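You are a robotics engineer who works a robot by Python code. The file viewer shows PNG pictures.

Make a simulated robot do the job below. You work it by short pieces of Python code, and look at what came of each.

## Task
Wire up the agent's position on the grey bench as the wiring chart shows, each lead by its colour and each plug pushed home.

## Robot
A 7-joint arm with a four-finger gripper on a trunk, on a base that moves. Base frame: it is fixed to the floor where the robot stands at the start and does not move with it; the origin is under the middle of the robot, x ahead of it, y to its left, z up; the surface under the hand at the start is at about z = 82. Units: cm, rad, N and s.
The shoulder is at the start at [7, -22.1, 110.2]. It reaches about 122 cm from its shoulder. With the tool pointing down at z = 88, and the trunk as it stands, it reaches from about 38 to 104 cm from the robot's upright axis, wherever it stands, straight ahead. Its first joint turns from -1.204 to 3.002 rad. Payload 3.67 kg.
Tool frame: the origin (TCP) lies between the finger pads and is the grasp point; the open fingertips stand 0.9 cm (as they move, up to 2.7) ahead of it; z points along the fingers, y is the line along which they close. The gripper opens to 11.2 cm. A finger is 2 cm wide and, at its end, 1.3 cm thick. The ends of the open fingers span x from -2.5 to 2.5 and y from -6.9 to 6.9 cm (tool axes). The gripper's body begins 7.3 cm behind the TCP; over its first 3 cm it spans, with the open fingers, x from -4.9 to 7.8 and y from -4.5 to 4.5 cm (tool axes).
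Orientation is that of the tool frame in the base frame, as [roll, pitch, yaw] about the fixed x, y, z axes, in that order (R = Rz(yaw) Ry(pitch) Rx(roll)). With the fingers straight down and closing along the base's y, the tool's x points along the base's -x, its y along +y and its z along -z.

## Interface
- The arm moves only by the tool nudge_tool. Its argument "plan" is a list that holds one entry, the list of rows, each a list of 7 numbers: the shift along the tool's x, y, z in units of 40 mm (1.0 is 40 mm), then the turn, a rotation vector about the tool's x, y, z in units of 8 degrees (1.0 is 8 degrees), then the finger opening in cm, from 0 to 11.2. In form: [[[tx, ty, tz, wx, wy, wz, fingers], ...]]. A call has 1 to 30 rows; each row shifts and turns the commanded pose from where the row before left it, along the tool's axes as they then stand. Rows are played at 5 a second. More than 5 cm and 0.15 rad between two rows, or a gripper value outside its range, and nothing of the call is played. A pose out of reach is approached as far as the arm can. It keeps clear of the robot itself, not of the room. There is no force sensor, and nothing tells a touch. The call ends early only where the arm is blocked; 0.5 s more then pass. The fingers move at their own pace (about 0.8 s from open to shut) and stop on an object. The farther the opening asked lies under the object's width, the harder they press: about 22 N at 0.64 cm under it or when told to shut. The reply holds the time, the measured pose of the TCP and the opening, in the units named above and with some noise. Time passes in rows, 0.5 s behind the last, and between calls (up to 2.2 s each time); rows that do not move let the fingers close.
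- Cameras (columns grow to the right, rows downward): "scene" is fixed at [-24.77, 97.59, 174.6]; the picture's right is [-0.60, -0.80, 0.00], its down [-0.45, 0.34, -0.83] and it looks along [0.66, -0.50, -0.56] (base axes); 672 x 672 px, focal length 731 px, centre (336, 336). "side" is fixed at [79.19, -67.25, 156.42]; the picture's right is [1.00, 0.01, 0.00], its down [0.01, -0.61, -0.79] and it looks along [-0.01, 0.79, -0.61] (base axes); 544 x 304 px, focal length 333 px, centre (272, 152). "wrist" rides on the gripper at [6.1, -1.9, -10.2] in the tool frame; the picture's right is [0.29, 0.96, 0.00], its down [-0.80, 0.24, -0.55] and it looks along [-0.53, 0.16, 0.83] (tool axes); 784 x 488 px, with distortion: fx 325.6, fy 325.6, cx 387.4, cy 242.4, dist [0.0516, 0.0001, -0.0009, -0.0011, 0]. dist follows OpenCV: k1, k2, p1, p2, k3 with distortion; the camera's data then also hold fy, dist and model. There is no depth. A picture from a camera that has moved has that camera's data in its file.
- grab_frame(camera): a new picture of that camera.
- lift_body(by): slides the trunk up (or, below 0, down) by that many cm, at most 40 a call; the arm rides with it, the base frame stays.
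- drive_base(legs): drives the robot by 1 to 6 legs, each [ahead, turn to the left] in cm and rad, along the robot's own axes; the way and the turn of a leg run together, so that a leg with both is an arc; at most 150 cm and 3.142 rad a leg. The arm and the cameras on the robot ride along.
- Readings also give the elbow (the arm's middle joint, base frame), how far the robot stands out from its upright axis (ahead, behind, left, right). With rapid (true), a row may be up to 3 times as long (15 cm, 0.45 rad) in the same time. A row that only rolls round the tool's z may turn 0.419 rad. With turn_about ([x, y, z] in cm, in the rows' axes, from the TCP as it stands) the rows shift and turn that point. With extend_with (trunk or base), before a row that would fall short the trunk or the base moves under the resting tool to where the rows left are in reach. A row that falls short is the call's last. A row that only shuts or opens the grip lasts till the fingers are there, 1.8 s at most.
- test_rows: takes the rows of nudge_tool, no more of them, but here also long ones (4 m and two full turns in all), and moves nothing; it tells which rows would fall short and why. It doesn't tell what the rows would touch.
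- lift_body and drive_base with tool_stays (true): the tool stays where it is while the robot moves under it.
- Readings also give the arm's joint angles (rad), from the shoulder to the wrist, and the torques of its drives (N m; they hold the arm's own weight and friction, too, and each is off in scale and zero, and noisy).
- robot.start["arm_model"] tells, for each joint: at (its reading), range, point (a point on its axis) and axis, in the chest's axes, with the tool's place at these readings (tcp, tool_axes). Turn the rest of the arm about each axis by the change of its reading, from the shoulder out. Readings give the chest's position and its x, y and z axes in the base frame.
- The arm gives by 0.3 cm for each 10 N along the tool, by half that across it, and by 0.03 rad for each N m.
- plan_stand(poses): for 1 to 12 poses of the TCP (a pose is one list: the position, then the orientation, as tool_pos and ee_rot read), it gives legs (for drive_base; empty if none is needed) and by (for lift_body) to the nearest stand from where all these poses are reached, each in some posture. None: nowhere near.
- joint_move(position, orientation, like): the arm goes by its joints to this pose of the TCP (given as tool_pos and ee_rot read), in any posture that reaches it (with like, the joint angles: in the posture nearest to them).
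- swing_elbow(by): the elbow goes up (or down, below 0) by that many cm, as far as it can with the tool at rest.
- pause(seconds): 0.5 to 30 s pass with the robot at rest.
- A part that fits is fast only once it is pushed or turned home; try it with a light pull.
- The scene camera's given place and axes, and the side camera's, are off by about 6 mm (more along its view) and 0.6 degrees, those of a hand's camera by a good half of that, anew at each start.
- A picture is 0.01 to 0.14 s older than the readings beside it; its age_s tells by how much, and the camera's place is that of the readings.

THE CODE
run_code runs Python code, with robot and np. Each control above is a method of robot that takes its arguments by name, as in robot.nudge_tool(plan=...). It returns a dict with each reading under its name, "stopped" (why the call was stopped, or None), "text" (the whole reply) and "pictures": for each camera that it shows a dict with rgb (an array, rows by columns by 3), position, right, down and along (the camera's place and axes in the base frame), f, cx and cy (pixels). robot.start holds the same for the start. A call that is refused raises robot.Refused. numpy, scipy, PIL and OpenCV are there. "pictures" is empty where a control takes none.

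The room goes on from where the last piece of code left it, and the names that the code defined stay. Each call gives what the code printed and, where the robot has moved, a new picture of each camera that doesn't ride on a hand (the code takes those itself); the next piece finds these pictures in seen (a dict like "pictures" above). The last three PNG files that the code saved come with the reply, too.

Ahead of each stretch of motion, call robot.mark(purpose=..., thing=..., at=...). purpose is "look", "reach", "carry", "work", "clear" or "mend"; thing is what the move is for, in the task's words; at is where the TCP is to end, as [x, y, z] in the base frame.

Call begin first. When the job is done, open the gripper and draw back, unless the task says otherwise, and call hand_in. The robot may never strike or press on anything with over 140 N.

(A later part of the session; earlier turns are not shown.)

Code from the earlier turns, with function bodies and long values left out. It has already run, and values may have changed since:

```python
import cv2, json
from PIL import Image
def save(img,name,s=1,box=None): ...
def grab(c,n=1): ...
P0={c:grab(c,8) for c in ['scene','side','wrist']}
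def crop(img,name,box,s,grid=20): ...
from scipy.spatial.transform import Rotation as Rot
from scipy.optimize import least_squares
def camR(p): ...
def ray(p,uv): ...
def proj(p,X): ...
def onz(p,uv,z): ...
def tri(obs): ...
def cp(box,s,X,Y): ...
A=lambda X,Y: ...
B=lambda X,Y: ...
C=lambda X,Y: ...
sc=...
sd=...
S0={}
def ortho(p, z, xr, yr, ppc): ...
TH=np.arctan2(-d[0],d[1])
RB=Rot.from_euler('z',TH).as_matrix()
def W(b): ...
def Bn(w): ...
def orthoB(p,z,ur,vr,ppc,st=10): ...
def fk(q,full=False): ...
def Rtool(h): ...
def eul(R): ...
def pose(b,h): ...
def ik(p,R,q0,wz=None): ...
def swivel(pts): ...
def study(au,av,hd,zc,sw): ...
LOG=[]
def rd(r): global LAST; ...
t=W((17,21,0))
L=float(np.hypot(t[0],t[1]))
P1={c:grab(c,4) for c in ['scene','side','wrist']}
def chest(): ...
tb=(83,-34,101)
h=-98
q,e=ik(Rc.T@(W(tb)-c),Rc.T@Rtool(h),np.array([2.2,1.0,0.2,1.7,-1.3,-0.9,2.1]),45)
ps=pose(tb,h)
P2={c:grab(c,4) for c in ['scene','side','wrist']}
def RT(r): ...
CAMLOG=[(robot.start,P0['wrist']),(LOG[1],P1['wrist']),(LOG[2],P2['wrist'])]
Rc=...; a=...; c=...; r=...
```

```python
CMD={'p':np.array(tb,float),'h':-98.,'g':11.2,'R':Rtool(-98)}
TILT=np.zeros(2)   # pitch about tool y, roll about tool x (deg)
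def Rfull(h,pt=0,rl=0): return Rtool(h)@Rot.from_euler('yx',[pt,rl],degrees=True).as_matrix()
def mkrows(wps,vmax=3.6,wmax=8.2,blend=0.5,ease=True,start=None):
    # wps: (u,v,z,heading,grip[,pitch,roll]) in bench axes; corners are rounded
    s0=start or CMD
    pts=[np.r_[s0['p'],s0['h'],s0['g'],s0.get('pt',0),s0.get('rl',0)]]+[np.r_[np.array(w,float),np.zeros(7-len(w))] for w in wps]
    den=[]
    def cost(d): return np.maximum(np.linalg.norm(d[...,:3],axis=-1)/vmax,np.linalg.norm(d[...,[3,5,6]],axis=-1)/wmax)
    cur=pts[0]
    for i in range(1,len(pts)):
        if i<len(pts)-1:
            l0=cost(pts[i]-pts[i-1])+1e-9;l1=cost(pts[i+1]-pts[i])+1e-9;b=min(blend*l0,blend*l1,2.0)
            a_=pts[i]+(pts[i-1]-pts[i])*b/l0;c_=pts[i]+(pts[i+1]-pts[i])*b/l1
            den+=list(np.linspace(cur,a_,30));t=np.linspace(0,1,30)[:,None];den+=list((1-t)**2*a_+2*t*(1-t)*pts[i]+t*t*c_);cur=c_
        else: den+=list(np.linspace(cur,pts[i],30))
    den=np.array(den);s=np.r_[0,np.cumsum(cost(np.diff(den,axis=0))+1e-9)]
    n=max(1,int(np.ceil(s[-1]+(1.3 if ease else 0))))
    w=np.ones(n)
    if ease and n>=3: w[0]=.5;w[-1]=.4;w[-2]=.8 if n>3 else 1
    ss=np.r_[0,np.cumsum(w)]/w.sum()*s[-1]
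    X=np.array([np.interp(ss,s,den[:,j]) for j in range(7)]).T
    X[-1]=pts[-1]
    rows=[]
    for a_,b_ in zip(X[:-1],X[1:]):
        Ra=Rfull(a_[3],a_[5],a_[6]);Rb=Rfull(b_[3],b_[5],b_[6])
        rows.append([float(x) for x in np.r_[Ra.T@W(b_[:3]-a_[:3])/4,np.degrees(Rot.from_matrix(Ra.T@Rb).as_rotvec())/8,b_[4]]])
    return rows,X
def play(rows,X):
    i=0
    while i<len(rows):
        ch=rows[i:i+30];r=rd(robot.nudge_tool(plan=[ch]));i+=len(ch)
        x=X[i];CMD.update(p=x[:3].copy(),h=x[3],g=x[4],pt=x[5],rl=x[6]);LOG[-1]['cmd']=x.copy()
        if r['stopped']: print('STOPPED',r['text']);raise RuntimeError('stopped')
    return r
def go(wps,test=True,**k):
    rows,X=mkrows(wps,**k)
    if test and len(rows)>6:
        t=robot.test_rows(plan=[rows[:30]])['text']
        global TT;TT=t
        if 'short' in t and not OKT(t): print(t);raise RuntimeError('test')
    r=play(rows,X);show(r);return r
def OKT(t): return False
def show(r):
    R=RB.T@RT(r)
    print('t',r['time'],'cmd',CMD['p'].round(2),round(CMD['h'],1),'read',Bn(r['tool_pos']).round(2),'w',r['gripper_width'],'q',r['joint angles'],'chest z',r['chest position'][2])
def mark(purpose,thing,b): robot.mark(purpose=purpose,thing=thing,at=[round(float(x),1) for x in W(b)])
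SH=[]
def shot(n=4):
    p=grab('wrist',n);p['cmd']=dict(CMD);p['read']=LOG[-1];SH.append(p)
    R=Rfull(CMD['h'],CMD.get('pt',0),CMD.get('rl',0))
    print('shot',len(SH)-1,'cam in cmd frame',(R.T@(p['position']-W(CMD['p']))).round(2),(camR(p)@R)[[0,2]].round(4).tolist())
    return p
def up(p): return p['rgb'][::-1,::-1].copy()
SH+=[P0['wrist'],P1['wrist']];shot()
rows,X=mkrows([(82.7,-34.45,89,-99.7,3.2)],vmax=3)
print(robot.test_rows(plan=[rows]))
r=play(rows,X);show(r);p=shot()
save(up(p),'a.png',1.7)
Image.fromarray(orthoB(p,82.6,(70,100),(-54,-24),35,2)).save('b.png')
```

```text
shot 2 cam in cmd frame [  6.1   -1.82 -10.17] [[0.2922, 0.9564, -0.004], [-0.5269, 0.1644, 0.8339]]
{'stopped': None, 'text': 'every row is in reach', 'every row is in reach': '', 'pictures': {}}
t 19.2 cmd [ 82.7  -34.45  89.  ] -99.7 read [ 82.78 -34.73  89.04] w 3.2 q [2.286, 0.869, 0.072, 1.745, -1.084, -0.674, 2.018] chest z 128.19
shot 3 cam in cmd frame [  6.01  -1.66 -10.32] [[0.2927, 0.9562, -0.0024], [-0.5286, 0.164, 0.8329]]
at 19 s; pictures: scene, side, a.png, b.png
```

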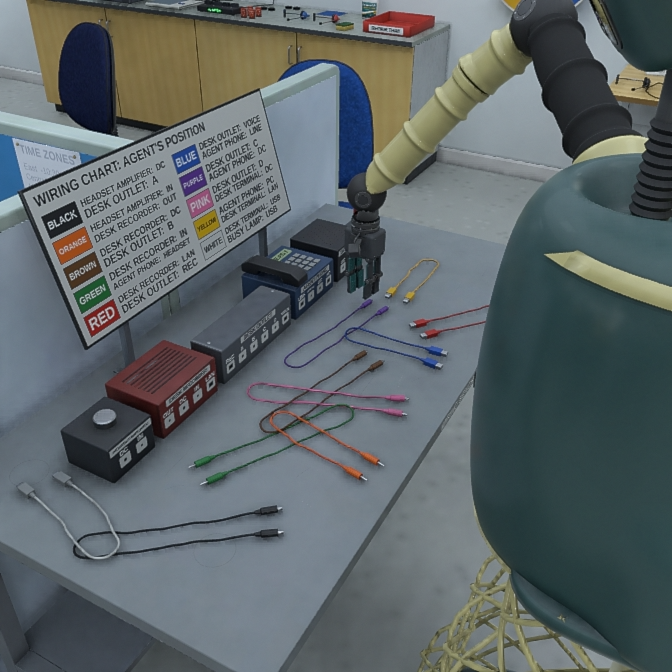

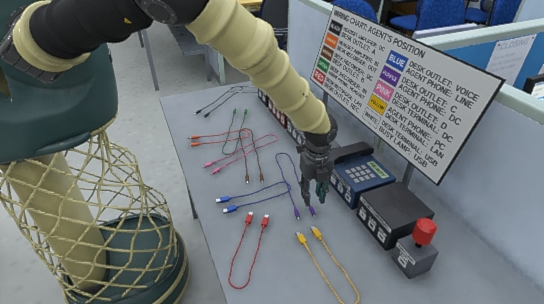

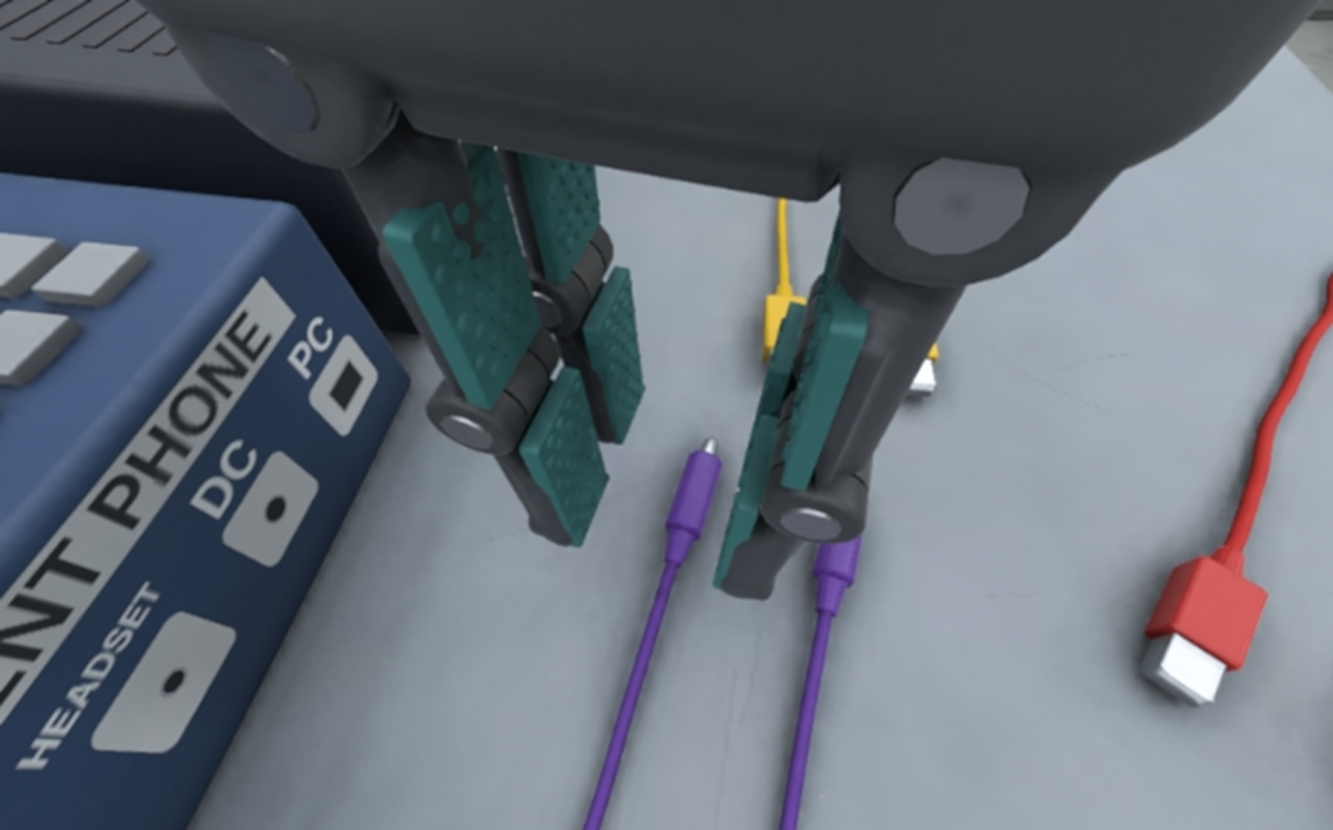

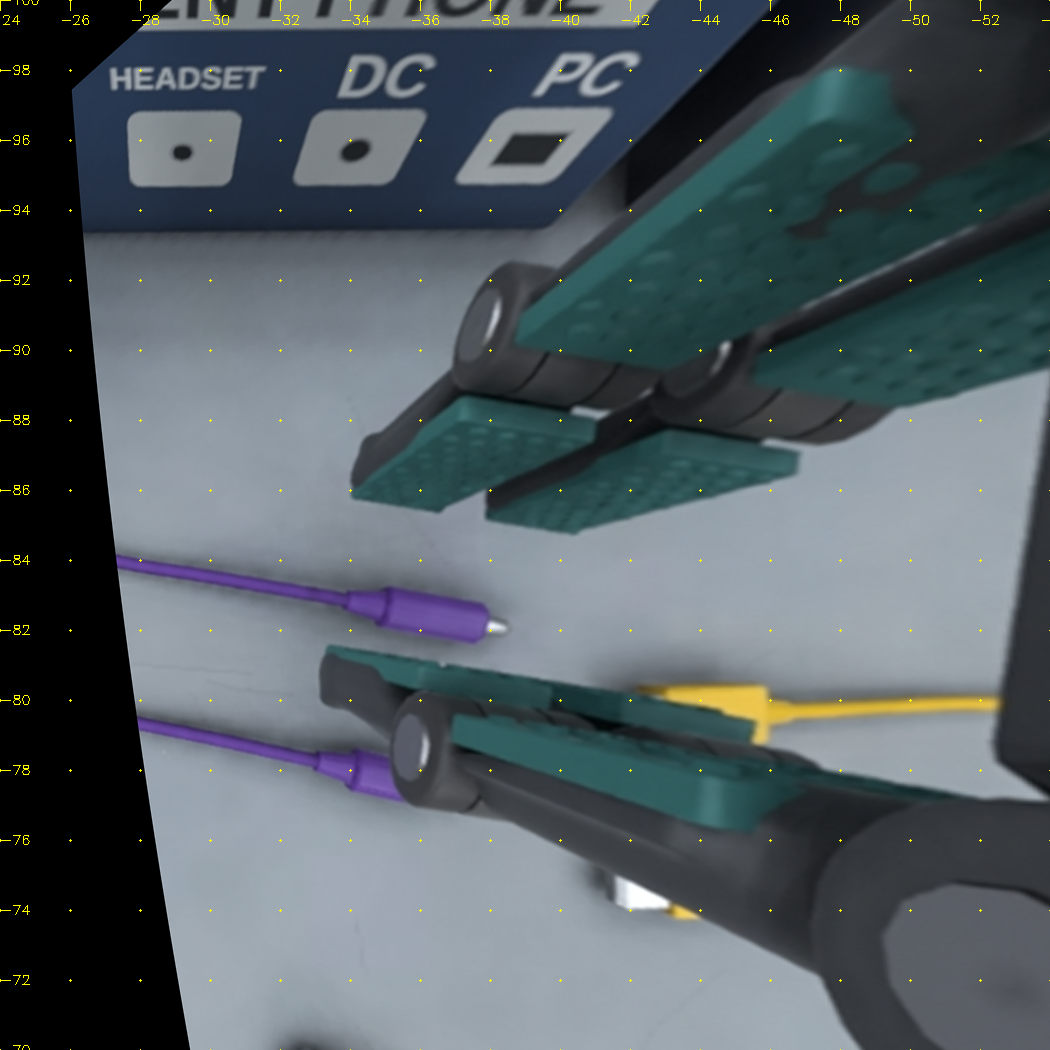

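```python
p=shot(6)
print(SH[3]['position'],p['position'],SH[3]['along'],p['along'])
crop(up(p),'a.png',(290,140,490,365),6)
a1=crop(up(SH[2]),None,(140,80,310,290),5);a2=crop(up(SH[2]),None,(530,180,660,390),5)
Image.fromarray(np.hstack([a1,a2])).save('b.png')
```

```text
shot 4 cam in cmd frame [  6.01  -1.66 -10.32] [[0.2927, 0.9562, -0.0024], [-0.5286, 0.164, 0.8329]]
[86.46  7.68 99.32] [86.46  7.68 99.32] [ 0.29   -0.4714 -0.8329] [ 0.29   -0.4714 -0.8329]
at 19 s; pictures: a.png, b.png
```

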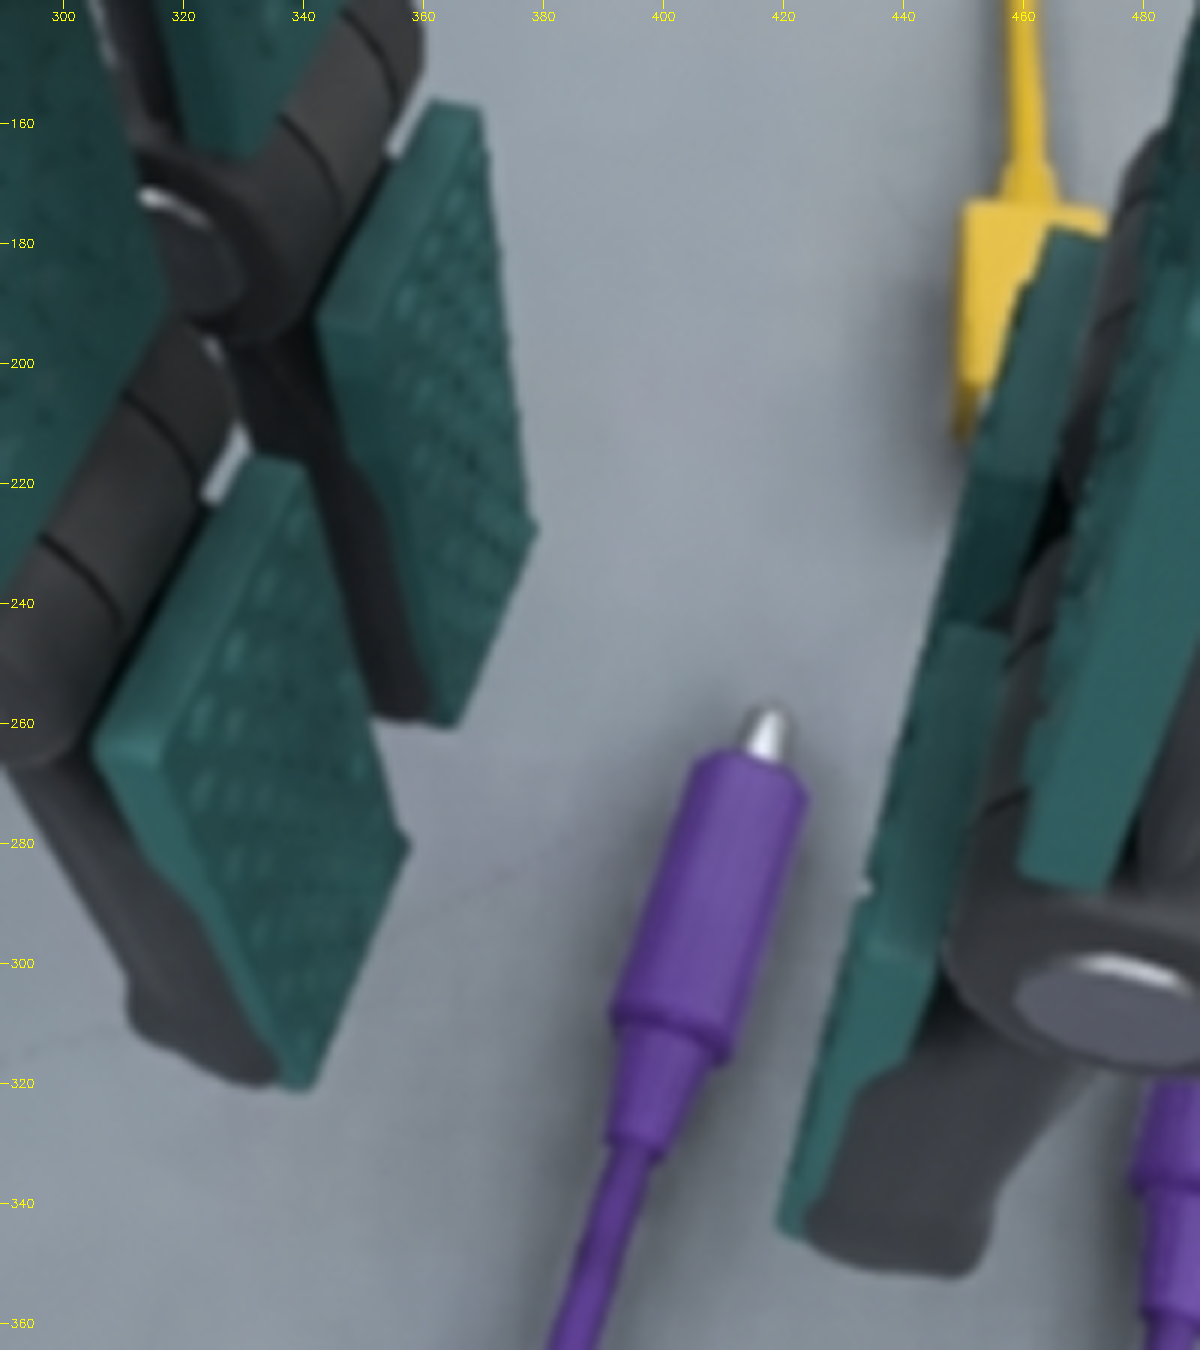

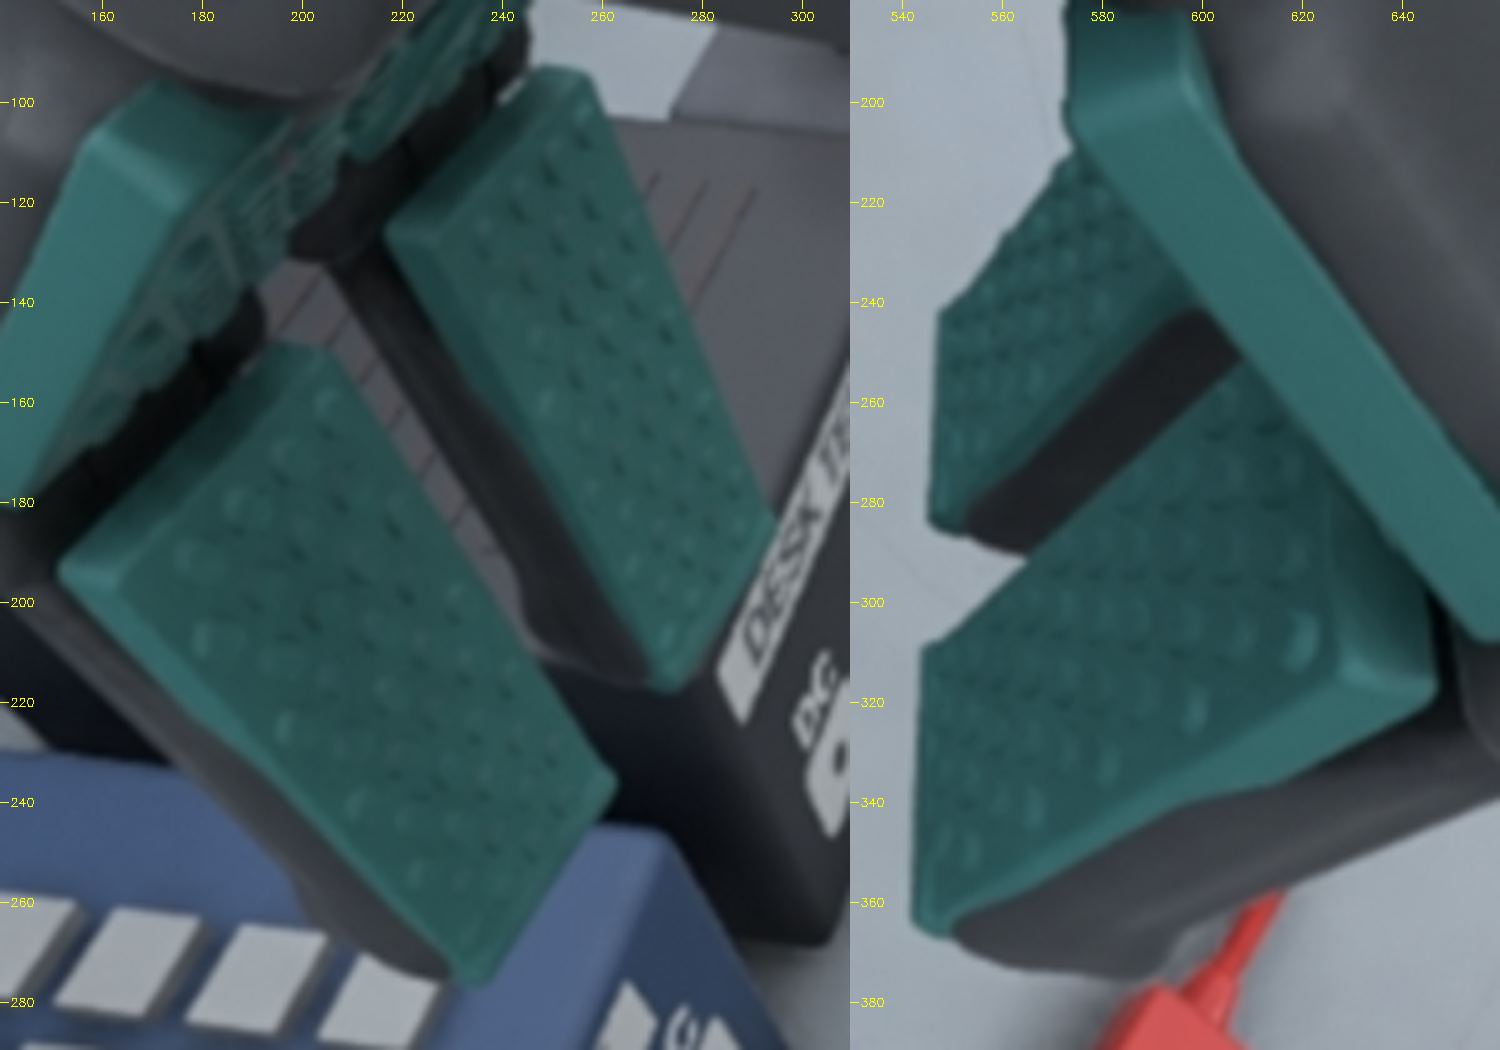

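```python
def raw(xy): return (783-xy[0],487-xy[1])
MR=np.mean([camR(p)@RT(r) for r,p in CAMLOG],0);U_,_,V_=np.linalg.svd(MR);MR=U_@V_;MP=np.array([6.1,-1.87,-10.23])
base={k:SH[2][k] for k in('f','fy','cx','cy','dist')}
def camtool(x):
    R=MR@Rot.from_rotvec(x[3:6]).as_matrix().T
    return dict(base,position=MP+x[:3],right=R[0],down=R[1],along=R[2])
oL=lambda X,Y:raw(cp((140,80),5,X,Y));oR=lambda X,Y:raw(cp((530,180),5,X-850,Y));oM=lambda X,Y:raw(cp((290,140),6,X,Y))
FO=[((-1,1,0),oL(778,522)),((-.2,1,0),oL(680,691)),((.2,1,0),oL(618,785)),((1,1,0),oL(488,986)),
((-1,-1,0),oR(938,314)),((-.2,-1,0),oR(927,527)),((.2,-1,0),oR(921,648)),((1,-1,0),oR(911,927)),
((-1,1,1),oM(539,530)),((-.2,1,1),oM(457,729)),((.2,1,1),oM(412,848)),((1,1,1),oM(312,1092)),((1,-1,1),oM(775,1230))]
def fres(x,y):
    c=camtool(x);out=[]
    for (a,b,k),uv in FO:
        xx=np.sign(a)*(y[4] if abs(a)==1 else y[5])
        out+=list(proj(c,[xx,b*y[k],y[2+k]])-uv)
    return np.array(out)
def f(z): return np.r_[fres(z[:6],z[6:])/0.6,z[:3]/.3,z[3:6]/.006,(z[6:]-[5.6,1.6,.9,2.6,2.5,.5])/[.05,.05,.05,.5,.04,.05]]
s=least_squares(f,np.r_[np.zeros(6),5.6,1.6,.9,2.6,2.5,.5]);print(s.x.round(3),fres(s.x[:6],s.x[6:]).round(1));print(np.sqrt(np.diag(np.linalg.inv(s.jac.T@s.jac))).round(3))
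HE=s.x[:6]
def toolpose(p):  # tool pose that the given camera pose stands for
    R=camR(p).T@MR;U_,_,V_=np.linalg.svd(R);R=U_@V_;return p['position']-R@MP,R
def corr(p,x=None,pose_=None):
    t,R=pose_ or toolpose(p);c=camtool(HE if x is None else x);q=dict(p);q['position']=t+R@c['position']
    for k in('right','down','along'):q[k]=R@c[k]
    return q
def face(p,u,vr,zr,ppc,st=1):
    zs=np.arange(zr[1],zr[0],-1/ppc);ys=np.arange(vr[1],vr[0],-1/ppc)
    Y,Z=np.meshgrid(ys,zs);uv=proj(p,W(np.stack([np.full_like(Y,u),Y,Z],-1))).astype(np.float32)
    im=cv2.remap(p['rgb'],uv[...,0],uv[...,1],cv2.INTER_CUBIC)
    if st:
        for z in range(int(np.ceil(zr[0]/st))*st,int(zr[1])+1,st):
            r=int(round((zr[1]-z)*ppc));cv2.putText(im,str(z),(2,r+4),0,.45,(255,255,0),1)
            for y in range(int(np.ceil(vr[0]/st))*st,int(vr[1])+1,st):
                c=int(round((vr[1]-y)*ppc));cv2.circle(im,(c,r),1,(255,255,0),-1)
        for y in range(int(np.ceil(vr[0]/st))*st,int(vr[1])+1,st):
            cv2.putText(im,str(y),(int(round((vr[1]-y)*ppc))-12,12),0,.45,(255,255,0),1)
    return im
Image.fromarray(np.vstack([face(corr(SH[i]),93.6,(-42,-24),(81,91),55) for i in(2,4)])).save('a.png')
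Image.fromarray(np.vstack([orthoB(corr(SH[i]),82.6,(76,86),(-48,-28),55,1) for i in(2,4)])).save('b.png')
```

```text
[2.530e-01 2.800e-02 3.300e-02 1.000e-03 5.000e-03 3.000e-03 5.599e+00
 1.626e+00 8.980e-01 2.695e+00 2.480e+00 5.110e-01] [-0.5 -1.   0.4  0.5 -0.   0.5  0.3 -0.2  0.  -0.1 -0.   0.4 -0.1 -0.3
  0.2  0.1  0.  -0.  -0.3 -0.1 -0.1  0.6 -0.  -0.3 -0.1 -0.2]
[0.071 0.066 0.098 0.004 0.005 0.002 0.041 0.017 0.049 0.064 0.02  0.011]
at 19 s; pictures: a.png, b.png
```

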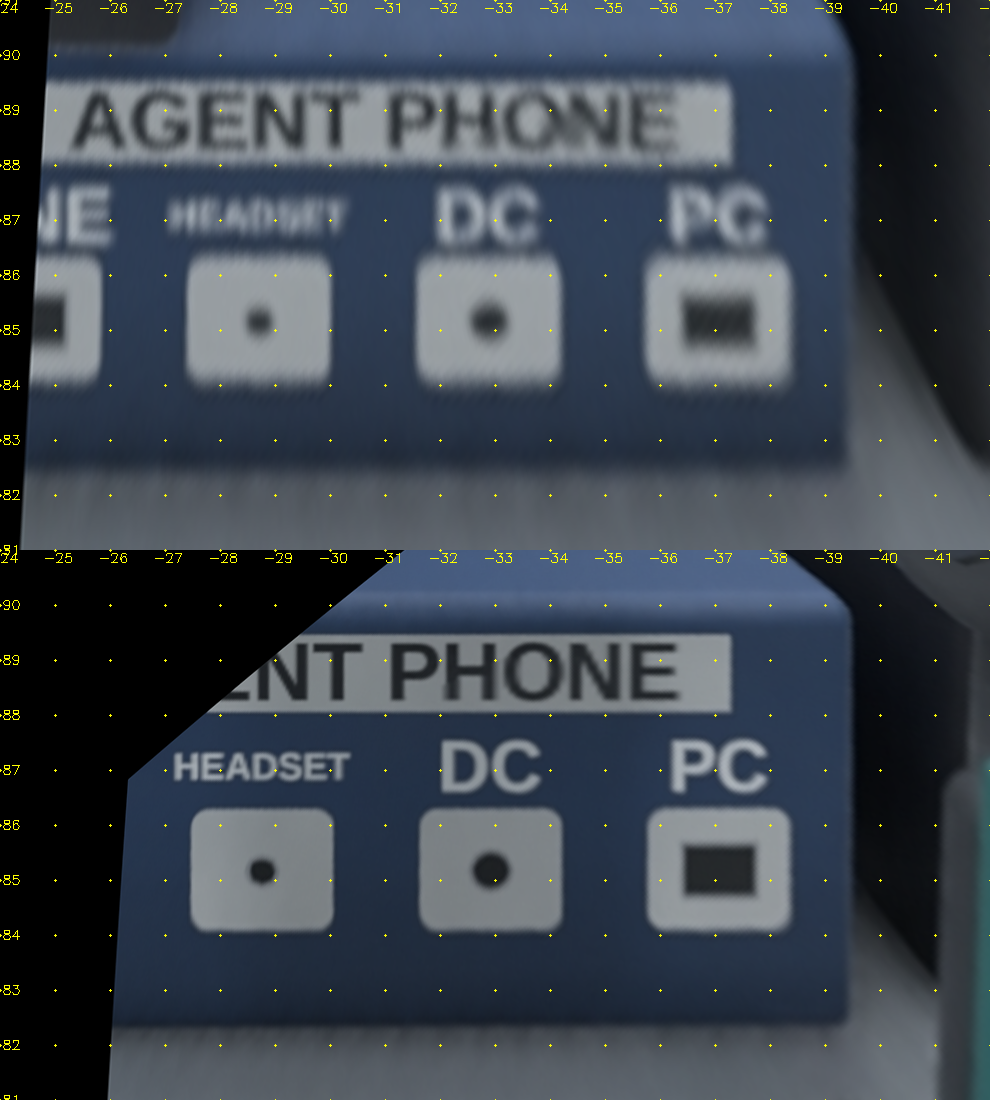

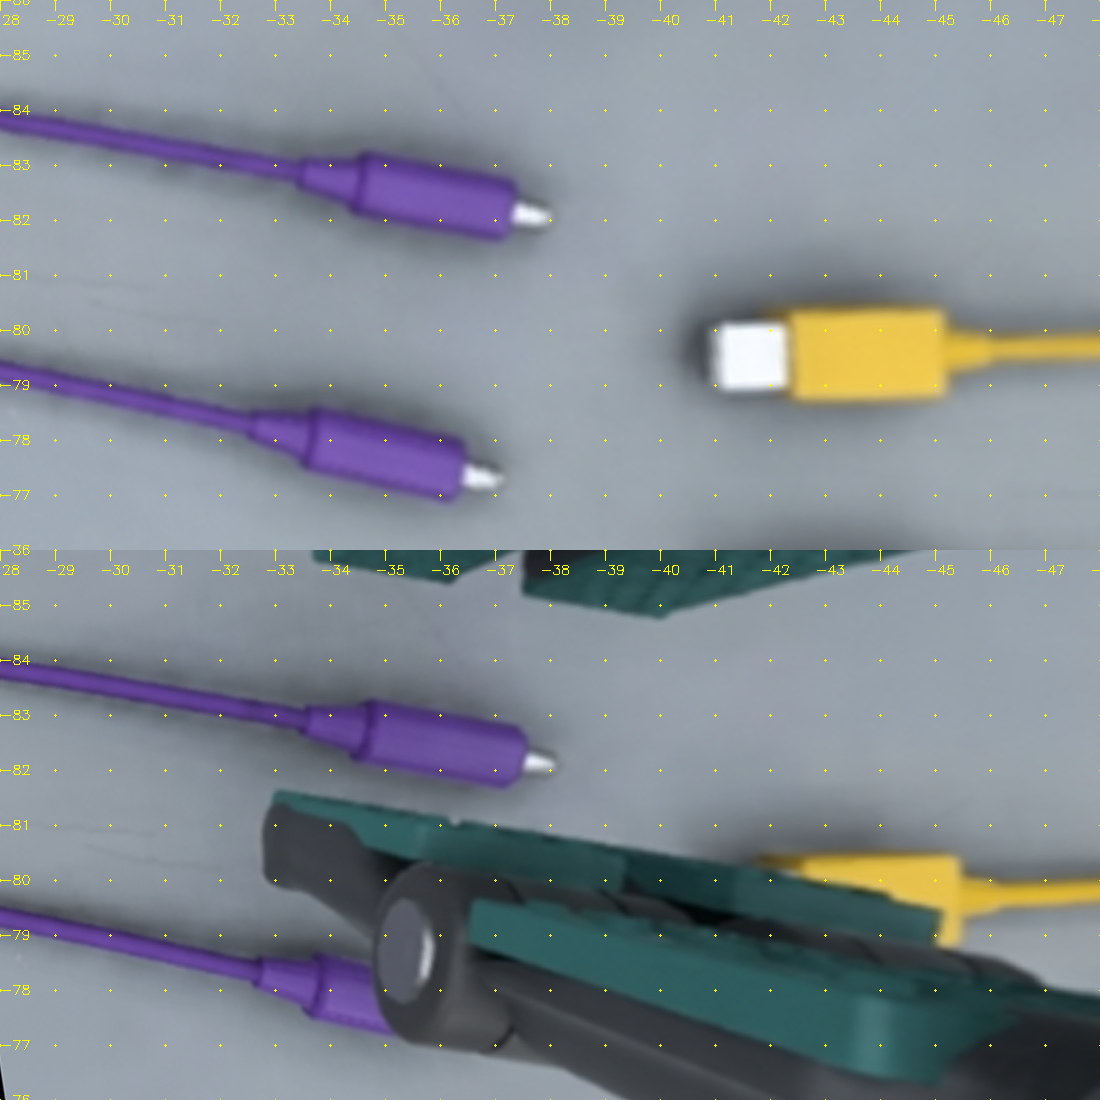

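```python
KIND={k:('rj' if k in('REC_LAN','OUT_REC','OUT_VOICE','PH_LINE','PH_PC','T_LAN') else 'usb' if 'USB' in k else 'jack' if k in('AMP_IN','REC_OUT','REC_IN','PH_HEAD') else 'dc') for k in S0}
def templ(kind,ppc,blur):
    ss=4;y=(np.arange(int(3.3*ppc)*ss)-(int(3.3*ppc)*ss-1)/2)/ppc/ss;z=(np.arange(int(2.7*ppc)*ss)-(int(2.7*ppc)*ss-1)/2)/ppc/ss
    Y,Z=np.meshgrid(y,z);r=.3
    T=(np.hypot(np.maximum(abs(Y)-1.3+r,0),np.maximum(abs(Z)-1.11+r,0))<r).astype(np.float32)
    hole={'rj':(abs(Y)<.65)&(abs(Z)<.46),'usb':(abs(Y)<.66)&(abs(Z)<.29),'dc':np.hypot(Y,Z)<.335,'jack':np.hypot(Y,Z)<.235}[kind]
    T[hole]=0;T=cv2.resize(T,None,fx=1/ss,fy=1/ss,interpolation=cv2.INTER_AREA)
    return cv2.GaussianBlur(T,(0,0),blur*ppc)
def findsock(p,k,b,rng=1.0,ppc=30):
    uv=proj(p,W(b))
    H_,W_=p['rgb'].shape[:2]
    if not(8<uv[0]<W_-8 and 8<uv[1]<H_-8) or (W(b)-p['position'])@p['along']<1: return None
    px=np.linalg.norm(W(b)-p['position'])/p['f']
    T=templ(KIND[k],ppc,max(.03,.9*px));n=int(rng*ppc);h_,w_=T.shape
    ys=b[1]-(np.arange(w_+2*n)-(w_+2*n-1)/2)/ppc;zs=b[2]-(np.arange(h_+2*n)-(h_+2*n-1)/2)/ppc
    Y,Z=np.meshgrid(ys,zs);m=proj(p,W(np.stack([np.full_like(Y,b[0]),Y,Z],-1))).astype(np.float32)
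    im=cv2.remap(p['rgb'].min(2).astype(np.float32),m[...,0],m[...,1],cv2.INTER_CUBIC)
    Cc=cv2.matchTemplate(im,T,cv2.TM_CCOEFF_NORMED);i,j=np.unravel_index(Cc.argmax(),Cc.shape)
    if i in(0,2*n) or j in(0,2*n): return None
    sp=lambda a,b_,c:0.5*(a-c)/(a-2*b_+c)
    di=i+sp(*Cc[i-1:i+2,j])-n;dj=j+sp(*Cc[i,j-1:j+2])-n
    X=np.array([b[0],b[1]-dj/ppc,b[2]-di/ppc]);return proj(p,W(X)),float(Cc.max()),X
SK=list(S0);OBS=[]   # (camera id, socket, pixel)
for c in('scene','side'):
    for k in SK:
        uv={'scene':sc,'side':sd}[c][k];v=Bn(ray(P0[c],uv)[0]);o=Bn(P0[c]['position']);b=o+v*(94.2-o[0])/v[0]
        f_=findsock(P0[c],k,b,.7)
        if f_ and f_[1]>.7: OBS.append((c,k,f_[0]))
        if f_: print(c,k,round(f_[1],2),(f_[0]-uv).round(1),end=' | ')
SOCK={k:np.array([93.7,Bn(S0[k])[1]-.1,85.05]) for k in SK}
def addshot(i,thr=.85,rng=1.0,only=None):
    global OBS
    OBS=[o for o in OBS if o[0]!=i];q=corr(SH[i]);out={}
    for k in (only or SK):
        f_=findsock(q,k,SOCK[k],rng)
        if f_ and f_[1]>thr: OBS.append((i,k,f_[0]));out[k]=f_[2];print(i,k,round(f_[1],2),(f_[2]-SOCK[k]).round(2)[1:],end=' | ')
    print();return out
print()
for i in(0,1,2,4): addshot(i,.8,1.5)
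def adj(p,x):
    q=dict(p);R=Rot.from_rotvec(x[3:]).as_matrix();q['position']=p['position']+x[:3]
    for k in('right','down','along'):q[k]=R@p[k]
    return q
PTS=[]  # extra tie points: (name, camera id, pixel)
def bundle(verbose=True):
    global HE,SOCK,FIX,SHX,FY,LINE
    ids=sorted({o[0] for o in OBS if not isinstance(o[0],str)}|{o[1] for o in PTS if not isinstance(o[1],str)});nm=sorted({o[0] for o in PTS})
    tp={i:toolpose(SH[i]) for i in ids}
    def cams(z):
        cs={'scene':adj(P0['scene'],z[12:18]),'side':adj(P0['side'],z[18:24])}
        for n,i in enumerate(ids):
            x=z[47+6*n:53+6*n];cs[i]=corr(SH[i],z[:6],(tp[i][0]+x[:3],Rot.from_rotvec(x[3:]).as_matrix()@tp[i][1]))
        return cs
    def socks(z): return {k:np.array([z[24]+z[25]*z[27+j],z[27+j],z[26]]) for j,k in enumerate(SK)}
    o0=47+6*len(ids)
    grp={}
    for c,k,uv in OBS: grp.setdefault(c,[]).append((k,uv))
    def f(z):
        cs=cams(z);S=socks(z)
        r=[fres(z[:6],z[6:12])/.6,z[:3]/.3,z[3:6]/.006,(z[6:12]-[5.6,1.6,.9,2.6,2.5,.5])/[.05,.05,.05,.5,.04,.05],z[12:15]/.7,z[15:18]/.01,z[18:21]/.7,z[21:24]/.01]
        r.append((z[47:o0].reshape(-1,6)/[.07,.07,.07,.0015,.0015,.0015]).ravel())
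        for n,c,uv in PTS: j=nm.index(n);r.append((proj(cs[c],z[o0+3*j:o0+3*j+3])-uv)/.6)
        for c,l in grp.items(): r.append((proj(cs[c],W([S[k] for k,_ in l]))-np.array([u for _,u in l])).ravel()/.3)
        return np.concatenate(r)
    cs0={'scene':P0['scene'],'side':P0['side'],**{i:corr(SH[i]) for i in ids}}
    z0=np.r_[HE,5.6,1.6,.9,2.7,2.5,.5,np.zeros(12),93.7,0,85.05,[SOCK[k][1] for k in SK],np.zeros(6*len(ids)),np.ravel([tri([(cs0[c],uv) for n,c,uv in PTS if n==m])[0] for m in nm])]
    s=least_squares(f,z0,loss='soft_l1',x_scale='jac',max_nfev=30);z=s.x;sd_=np.sqrt(np.diag(np.linalg.inv(s.jac.T@s.jac)))
    HE=z[:6];FY=z[6:12];SOCK=socks(z);cs=cams(z);FIX={c:z[12+6*n:18+6*n] for n,c in enumerate(('scene','side'))};SHX={i:cs[i] for i in ids};LINE=z[24:27]
    if verbose:
        print('HE',HE.round(4),sd_[:6].round(4),FY.round(2));print('line',z[24:27].round(4),sd_[24:27].round(4));print('v',z[27:47].round(2),np.diff(z[27:47]).round(2));print({c:FIX[c].round(3) for c in FIX})
        for n,i in enumerate(ids): print(i,Bn(z[47+6*n:50+6*n]).round(2),z[50+6*n:53+6*n].round(4))
        for j,n in enumerate(nm): print(n,Bn(z[o0+3*j:o0+3*j+3]).round(2))
        print('rms',np.sqrt(np.mean(s.fun**2)).round(2),'max',np.abs(s.fun).max().round(1))
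bundle()
Image.fromarray(np.vstack([face(SHX[i],SOCK['PH_DC'][0],(-42,-24),(81,88),55) for i in(2,4)])).save('a.png')
```

```text
scene AMP_DC 0.96 [ 0. -0.] | scene AMP_IN 0.96 [-0.1 -0.1] | scene REC_OUT 0.95 [-0.1 -0.1] | scene REC_DC 0.95 [-0.1 -0. ] | scene REC_IN 0.95 [-0.1 -0.2] | scene REC_LAN 0.96 [ 0.1 -0.4] | scene OUT_REC 0.95 [-0.1 -0.1] | scene OUT_A 0.96 [-0.1 -0.2] | scene OUT_B 0.96 [ 0.1 -0.2] | scene OUT_C 0.96 [ 0.  -0.2] | scene OUT_D 0.96 [-0.1 -0.1] | scene OUT_VOICE 0.95 [-0.2  0.2] | scene PH_LINE 0.95 [-0.1  0. ] | scene PH_HEAD 0.94 [-0.1  0.1] | scene PH_DC 0.94 [-0.1 -0. ] | scene PH_PC 0.97 [-0.  -0.1] | scene T_DC 0.96 [-0.  0.] | scene T_LAN 0.95 [-0.2  0. ] | scene T_USB 0.93 [-0.3  0. ] | scene L_USB 0.86 [-0.2 -0.1] | side AMP_DC 0.89 [-0.5 -0.7] | side AMP_IN 0.88 [-0.2 -0.2] | side REC_OUT 0.92 [-0.3 -0.8] | side REC_DC 0.88 [-0.3 -0.4] | side REC_IN 0.91 [-0.2 -0.4] | side REC_LAN 0.84 [-0.1 -0.1] | side OUT_REC 0.86 [-0.1  0.2] | side OUT_A 0.91 [ 0.1 -0. ] | side OUT_B 0.91 [ 0.1 -0.2] | side OUT_C 0.94 [-0.1  0. ] | side OUT_D 0.9 [-0.3 -0.2] | side OUT_VOICE 0.89 [-0.2 -0.3] | side PH_LINE 0.86 [-0.   0.3] | side PH_HEAD 0.95 [-0.1 -0.1] | side PH_DC 0.93 [-0.3 -0.5] | side PH_PC 0.93 [-0.4 -0.7] | side T_DC 0.92 [-0.  -0.3] | side T_LAN 0.93 [-0.2 -0.6] | side T_USB 0.92 [-0.4 -1. ] | side L_USB 0.92 [-0.1 -1.3] | 
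0 REC_DC 0.97 [-0.24 -0.39] | 0 REC_IN 0.97 [-0.29 -0.37] | 0 REC_LAN 0.96 [-0.35 -0.38] | 0 OUT_REC 0.94 [-0.42 -0.36] | 0 OUT_A 0.98 [-0.39 -0.34] | 0 OUT_B 0.97 [-0.41 -0.34] | 0 OUT_C 0.98 [-0.44 -0.33] | 0 OUT_D 0.98 [-0.37 -0.32] | 0 L_USB 0.91 [-0.31 -0.23] | 
1 AMP_DC 0.95 [-0.49 -0.29] | 1 AMP_IN 0.97 [-0.48 -0.25] | 
2 PH_HEAD 0.98 [-0.16 -0.07] | 2 PH_DC 0.98 [-0.07 -0.08] | 2 PH_PC 0.97 [-0.04 -0.09] | 2 T_DC 0.97 [-0.16 -0.1 ] | 2 T_LAN 0.95 [-0.07 -0.11] | 2 T_USB 0.95 [ 0.06 -0.12] | 2 L_USB 0.91 [ 0.03 -0.12] | 
4 PH_HEAD 0.98 [-0.21  0.02] | 4 PH_DC 0.99 [-0.1   0.02] | 4 PH_PC 0.99 [-0.05  0.02] | 
HE [ 0.2658 -0.0124  0.0646 -0.0019  0.0027  0.0019] [0.0538 0.0316 0.0924 0.0015 0.0018 0.0015] [5.59 1.62 0.9  2.67 2.47 0.51]
line [ 9.36527e+01 -1.30000e-03  8.50665e+01] [0.0874 0.0015 0.1509]
v [ 34.77  30.56  22.97  18.75  14.53  10.32   3.63  -0.6   -4.8   -9.
 -13.2  -17.42 -24.57 -28.76 -32.96 -37.16 -44.65 -48.83 -53.03 -61.32] [-4.21 -7.59 -4.22 -4.22 -4.21 -6.69 -4.22 -4.21 -4.2  -4.2  -4.21 -7.16
 -4.19 -4.2  -4.2  -7.49 -4.18 -4.2  -8.29]
{'scene': array([-0.116, -0.331, -0.132, -0.005,  0.005, -0.003]), 'side': array([-0.098, -0.066,  0.307, -0.001, -0.002,  0.004])}
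0 [ 0.03 -0.01  0.02] [ 0.0001 -0.0009  0.0001]
1 [-0.01  0.01 -0.01] [0.0001 0.0005 0.0001]
2 [-0.   -0.01 -0.  ] [-0.0001  0.      0.0001]
4 [-0.01  0.01 -0.01] [ 0.0004  0.0003 -0.0005]
rms 0.33 max 2.3
at 19 s; pictures: a.png
```

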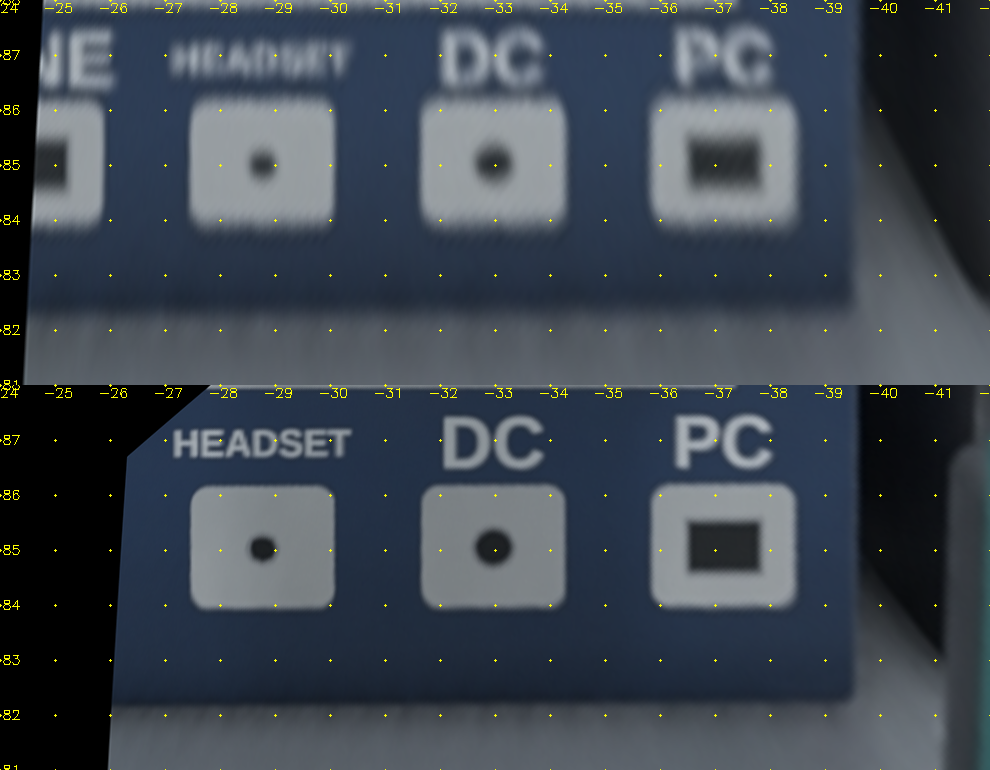

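```python
from scipy.optimize import minimize
ZB=82.22
# plug frame: origin at the middle of the body's front face, x towards the tip, z up
DIM={'dc':dict(L=2.7,w=1.1,h=1.1,nl=.95,nw=.55,nh=.55,rl=1.1,r0=.43,r1=.26),'jack':dict(L=2.7,w=1.1,h=1.1,nl=1.4,nw=.35,nh=.35,rl=1.1,r0=.43,r1=.26),
'rj':dict(L=2.7,w=1.56,h=1.25,nl=1.3,nw=1.17,nh=.8,rl=.9,r0=.43,r1=.26),'usb':dict(L=2.7,w=1.6,h=.9,nl=1.2,nw=1.2,nh=.45,rl=.9,r0=.4,r1=.26)}
def ring(x,w,h,rnd):
    if rnd: a=np.linspace(0,2*np.pi,24,endpoint=False);return np.c_[np.full(24,x),w/2*np.cos(a),h/2*np.sin(a)]
    return np.array([[x,w/2,h/2],[x,-w/2,h/2],[x,-w/2,-h/2],[x,w/2,-h/2]])
def parts(kind,d=None):
    d=d or DIM[kind];rnd=kind in('dc','jack')
    return {'body':(ring(0,d['w'],d['h'],rnd),ring(-d['L'],d['w'],d['h'],rnd)),'relief':(ring(-d['L'],2*d['r0'],2*d['r0'],1),ring(-d['L']-d['rl'],2*d['r1'],2*d['r1'],1)),'nose':(ring(0,d['nw'],d['nh'],rnd),ring(d['nl'],d['nw'],d['nh'],rnd))}
def Rplug(h,pt=0,rl=0): return Rot.from_euler('ZYX',[h,-pt,rl],degrees=True).as_matrix()  # bench axes; pt>0 = tip up
def virt(p,Xb,half,ppc):
    # an upright virtual pinhole view from the same place, centred on Xb
    X=W(Xb);a=X-p['position'];D=np.linalg.norm(a);a/=D;r=-p['right']-a*(-p['right']@a);r/=np.linalg.norm(r);d=np.cross(a,r)
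    n=int(2*half*ppc);q=dict(position=p['position'],right=r,down=d,along=a,f=D*ppc,cx=(n-1)/2,cy=(n-1)/2)
    g=(np.arange(n)-(n-1)/2)/ppc;G,H_=np.meshgrid(g,g);m=proj(p,X+G[...,None]*r+H_[...,None]*d).astype(np.float32)
    q['rgb']=cv2.remap(p['rgb'],m[...,0],m[...,1],cv2.INTER_CUBIC);return q
def drawplug(im,q,kind,o,R,col=(255,255,0),d=None):
    for n,(a,b) in parts(kind,d).items():
        A_=proj(q,W(o+a@R.T));B_=proj(q,W(o+b@R.T))
        if n=='nose': cv2.polylines(im,[np.int32(B_*16)],True,col,1,cv2.LINE_AA,4)
        cv2.polylines(im,[cv2.convexHull(np.int32(np.r_[A_,B_]*16))],True,col,1,cv2.LINE_AA,4)
def sil(q,kind,o,R,names,d=None):
    m=np.zeros(q['rgb'].shape[:2],np.uint8);P_=parts(kind,d)
    for n in names: cv2.fillConvexPoly(m,cv2.convexHull(np.int32(proj(q,W(o+np.r_[P_[n]]@R.T))*64)),255,cv2.LINE_AA,6)
    return m.astype(np.float32)/255
HUE={'purple':133,'yellow':23,'blue':110,'red':0,'pink':163,'green':68,'orange':10,'brown':11}
def cmask(rgb,colr):
    f=rgb.astype(np.float32);hsv=cv2.cvtColor(rgb,cv2.COLOR_RGB2HSV).astype(np.float32)
    if colr=='black': return np.clip((85-f.max(2))/20+.5,0,1)
    if colr=='white': return np.clip((f[...,0]-f[...,2]+10)/8+.5,0,1)
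    dh=abs((hsv[...,0]-HUE[colr]+90)%180-90);s0={'pink':55,'brown':45,'purple':75,'blue':110,'green':70}.get(colr,85)
    return np.clip((hsv[...,1]-s0)/40+.5,0,1)*np.clip((17-dh)/5,0,1)
def fitplug(p,colr,kind,u,v,h,free=(),name='a.png',z=None):
    d=dict(DIM[kind]);z=ZB+d['h']/2 if z is None else z
    q=virt(p,np.array([u,v,z])+Rplug(h)@[-1.2,0,0],3.6,50);M=cmask(q['rgb'],colr)
    def un(x):
        dd=dict(d);dd.update({k:x[3+i] for i,k in enumerate(free)})
        if kind in('dc','jack'): dd['h']=dd['w']
        return np.array([x[0],x[1],z]),Rplug(x[2]*20),dd
    def cost(x):
        o,R,dd=un(x);S=sil(q,kind,o,R,('body','relief'),dd);S=S*(1-sil(q,kind,o,R,('nose',),dd)*((R[:,0]@(Bn(p['position'])-o))>0));return np.mean(cv2.GaussianBlur(S,(0,0),2)*(1-2*M))
    x=np.r_[u,v,h/20,[d[k] for k in free]]
    for st in(.4,.1): x=minimize(cost,x,method='Nelder-Mead',options=dict(initial_simplex=np.r_[[x],x+st*np.eye(len(x))],xatol=.003,fatol=1e-6)).x
    o,R,dd=un(x);im=q['rgb'].copy();drawplug(im,q,kind,o,R,d=dd);S=sil(q,kind,o,R,('body',),dd)
    print(colr,'front',o.round(2),'h',round(x[2]*20,1),'fill',round(float((S*M).sum()/S.sum()),2),{k:round(dd[k],2) for k in free})
    out=cv2.resize(np.hstack([im,q['rgb']]),None,fx=1.8,fy=1.8,interpolation=cv2.INTER_CUBIC)
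    if name: Image.fromarray(out).save(name)
    return o,x[2]*20
fitplug(corr(SH[4]),'purple','dc',82.15,-37.3,-99.7,free=('L','w','rl'))
fitplug(corr(SH[2]),'purple','dc',82.15,-37.3,-99.7,name=None)
fitplug(corr(SH[2]),'purple','dc',77.5,-36.3,-101,name=None)
fitplug(corr(SH[4]),'red','rj',68.5,-33,55,free=('L','w','h','rl'),name='b.png')
fitplug(corr(SH[2]),'red','rj',68.5,-33,55,name=None)
fitplug(corr(SH[2]),'yellow','rj',79.5,-42.3,90,free=('L','w'),name='c.png')
def truepose(p):
    t,R=toolpose(p);E=Rot.from_matrix(Rtool(0).T@R).as_euler('ZYX',degrees=True)
    return Bn(t),-E[0],E[1],E[2]
print(truepose(SH[4]),CMD)
```

```text
purple front [ 82.26 -37.13  82.77] h -100.2 fill 0.98 {'L': np.float64(2.61), 'w': np.float64(1.17), 'rl': np.float64(2.17)}
purple front [ 82.24 -37.12  82.77] h -100.4 fill 1.0 {}
purple front [ 77.54 -36.22  82.77] h -102.8 fill 1.0 {}
red front [ 69.02 -32.99  82.84] h 55.3 fill 0.84 {'L': np.float64(2.61), 'w': np.float64(1.44), 'h': np.float64(1.09), 'rl': np.float64(3.79)}
red front [ 68.9  -32.95  82.84] h 54.3 fill 0.82 {}
yellow front [ 79.64 -42.06  82.84] h 91.5 fill 0.83 {'L': np.float64(2.78), 'w': np.float64(1.54)}
(array([ 82.94652842, -34.56033945,  89.08874523]), np.float64(-99.3815328633123), np.float64(0.041751407522423144), np.float64(-0.09721450108614405)) {'p': array([ 82.7 , -34.45,  89.  ]), 'h': np.float64(-99.7), 'g': np.float64(3.2), 'R': array([[-2.76705173e-01,  9.60954862e-01,  1.17683030e-16],
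       [ 9.60954862e-01,  2.76705173e-01,  3.38866104e-17],
       [-1.23259516e-32,  1.22464680e-16, -1.00000000e+00]]), 'pt': np.float64(0.0), 'rl': np.float64(0.0)}
at 19 s; pictures: a.png, b.png, c.png
```

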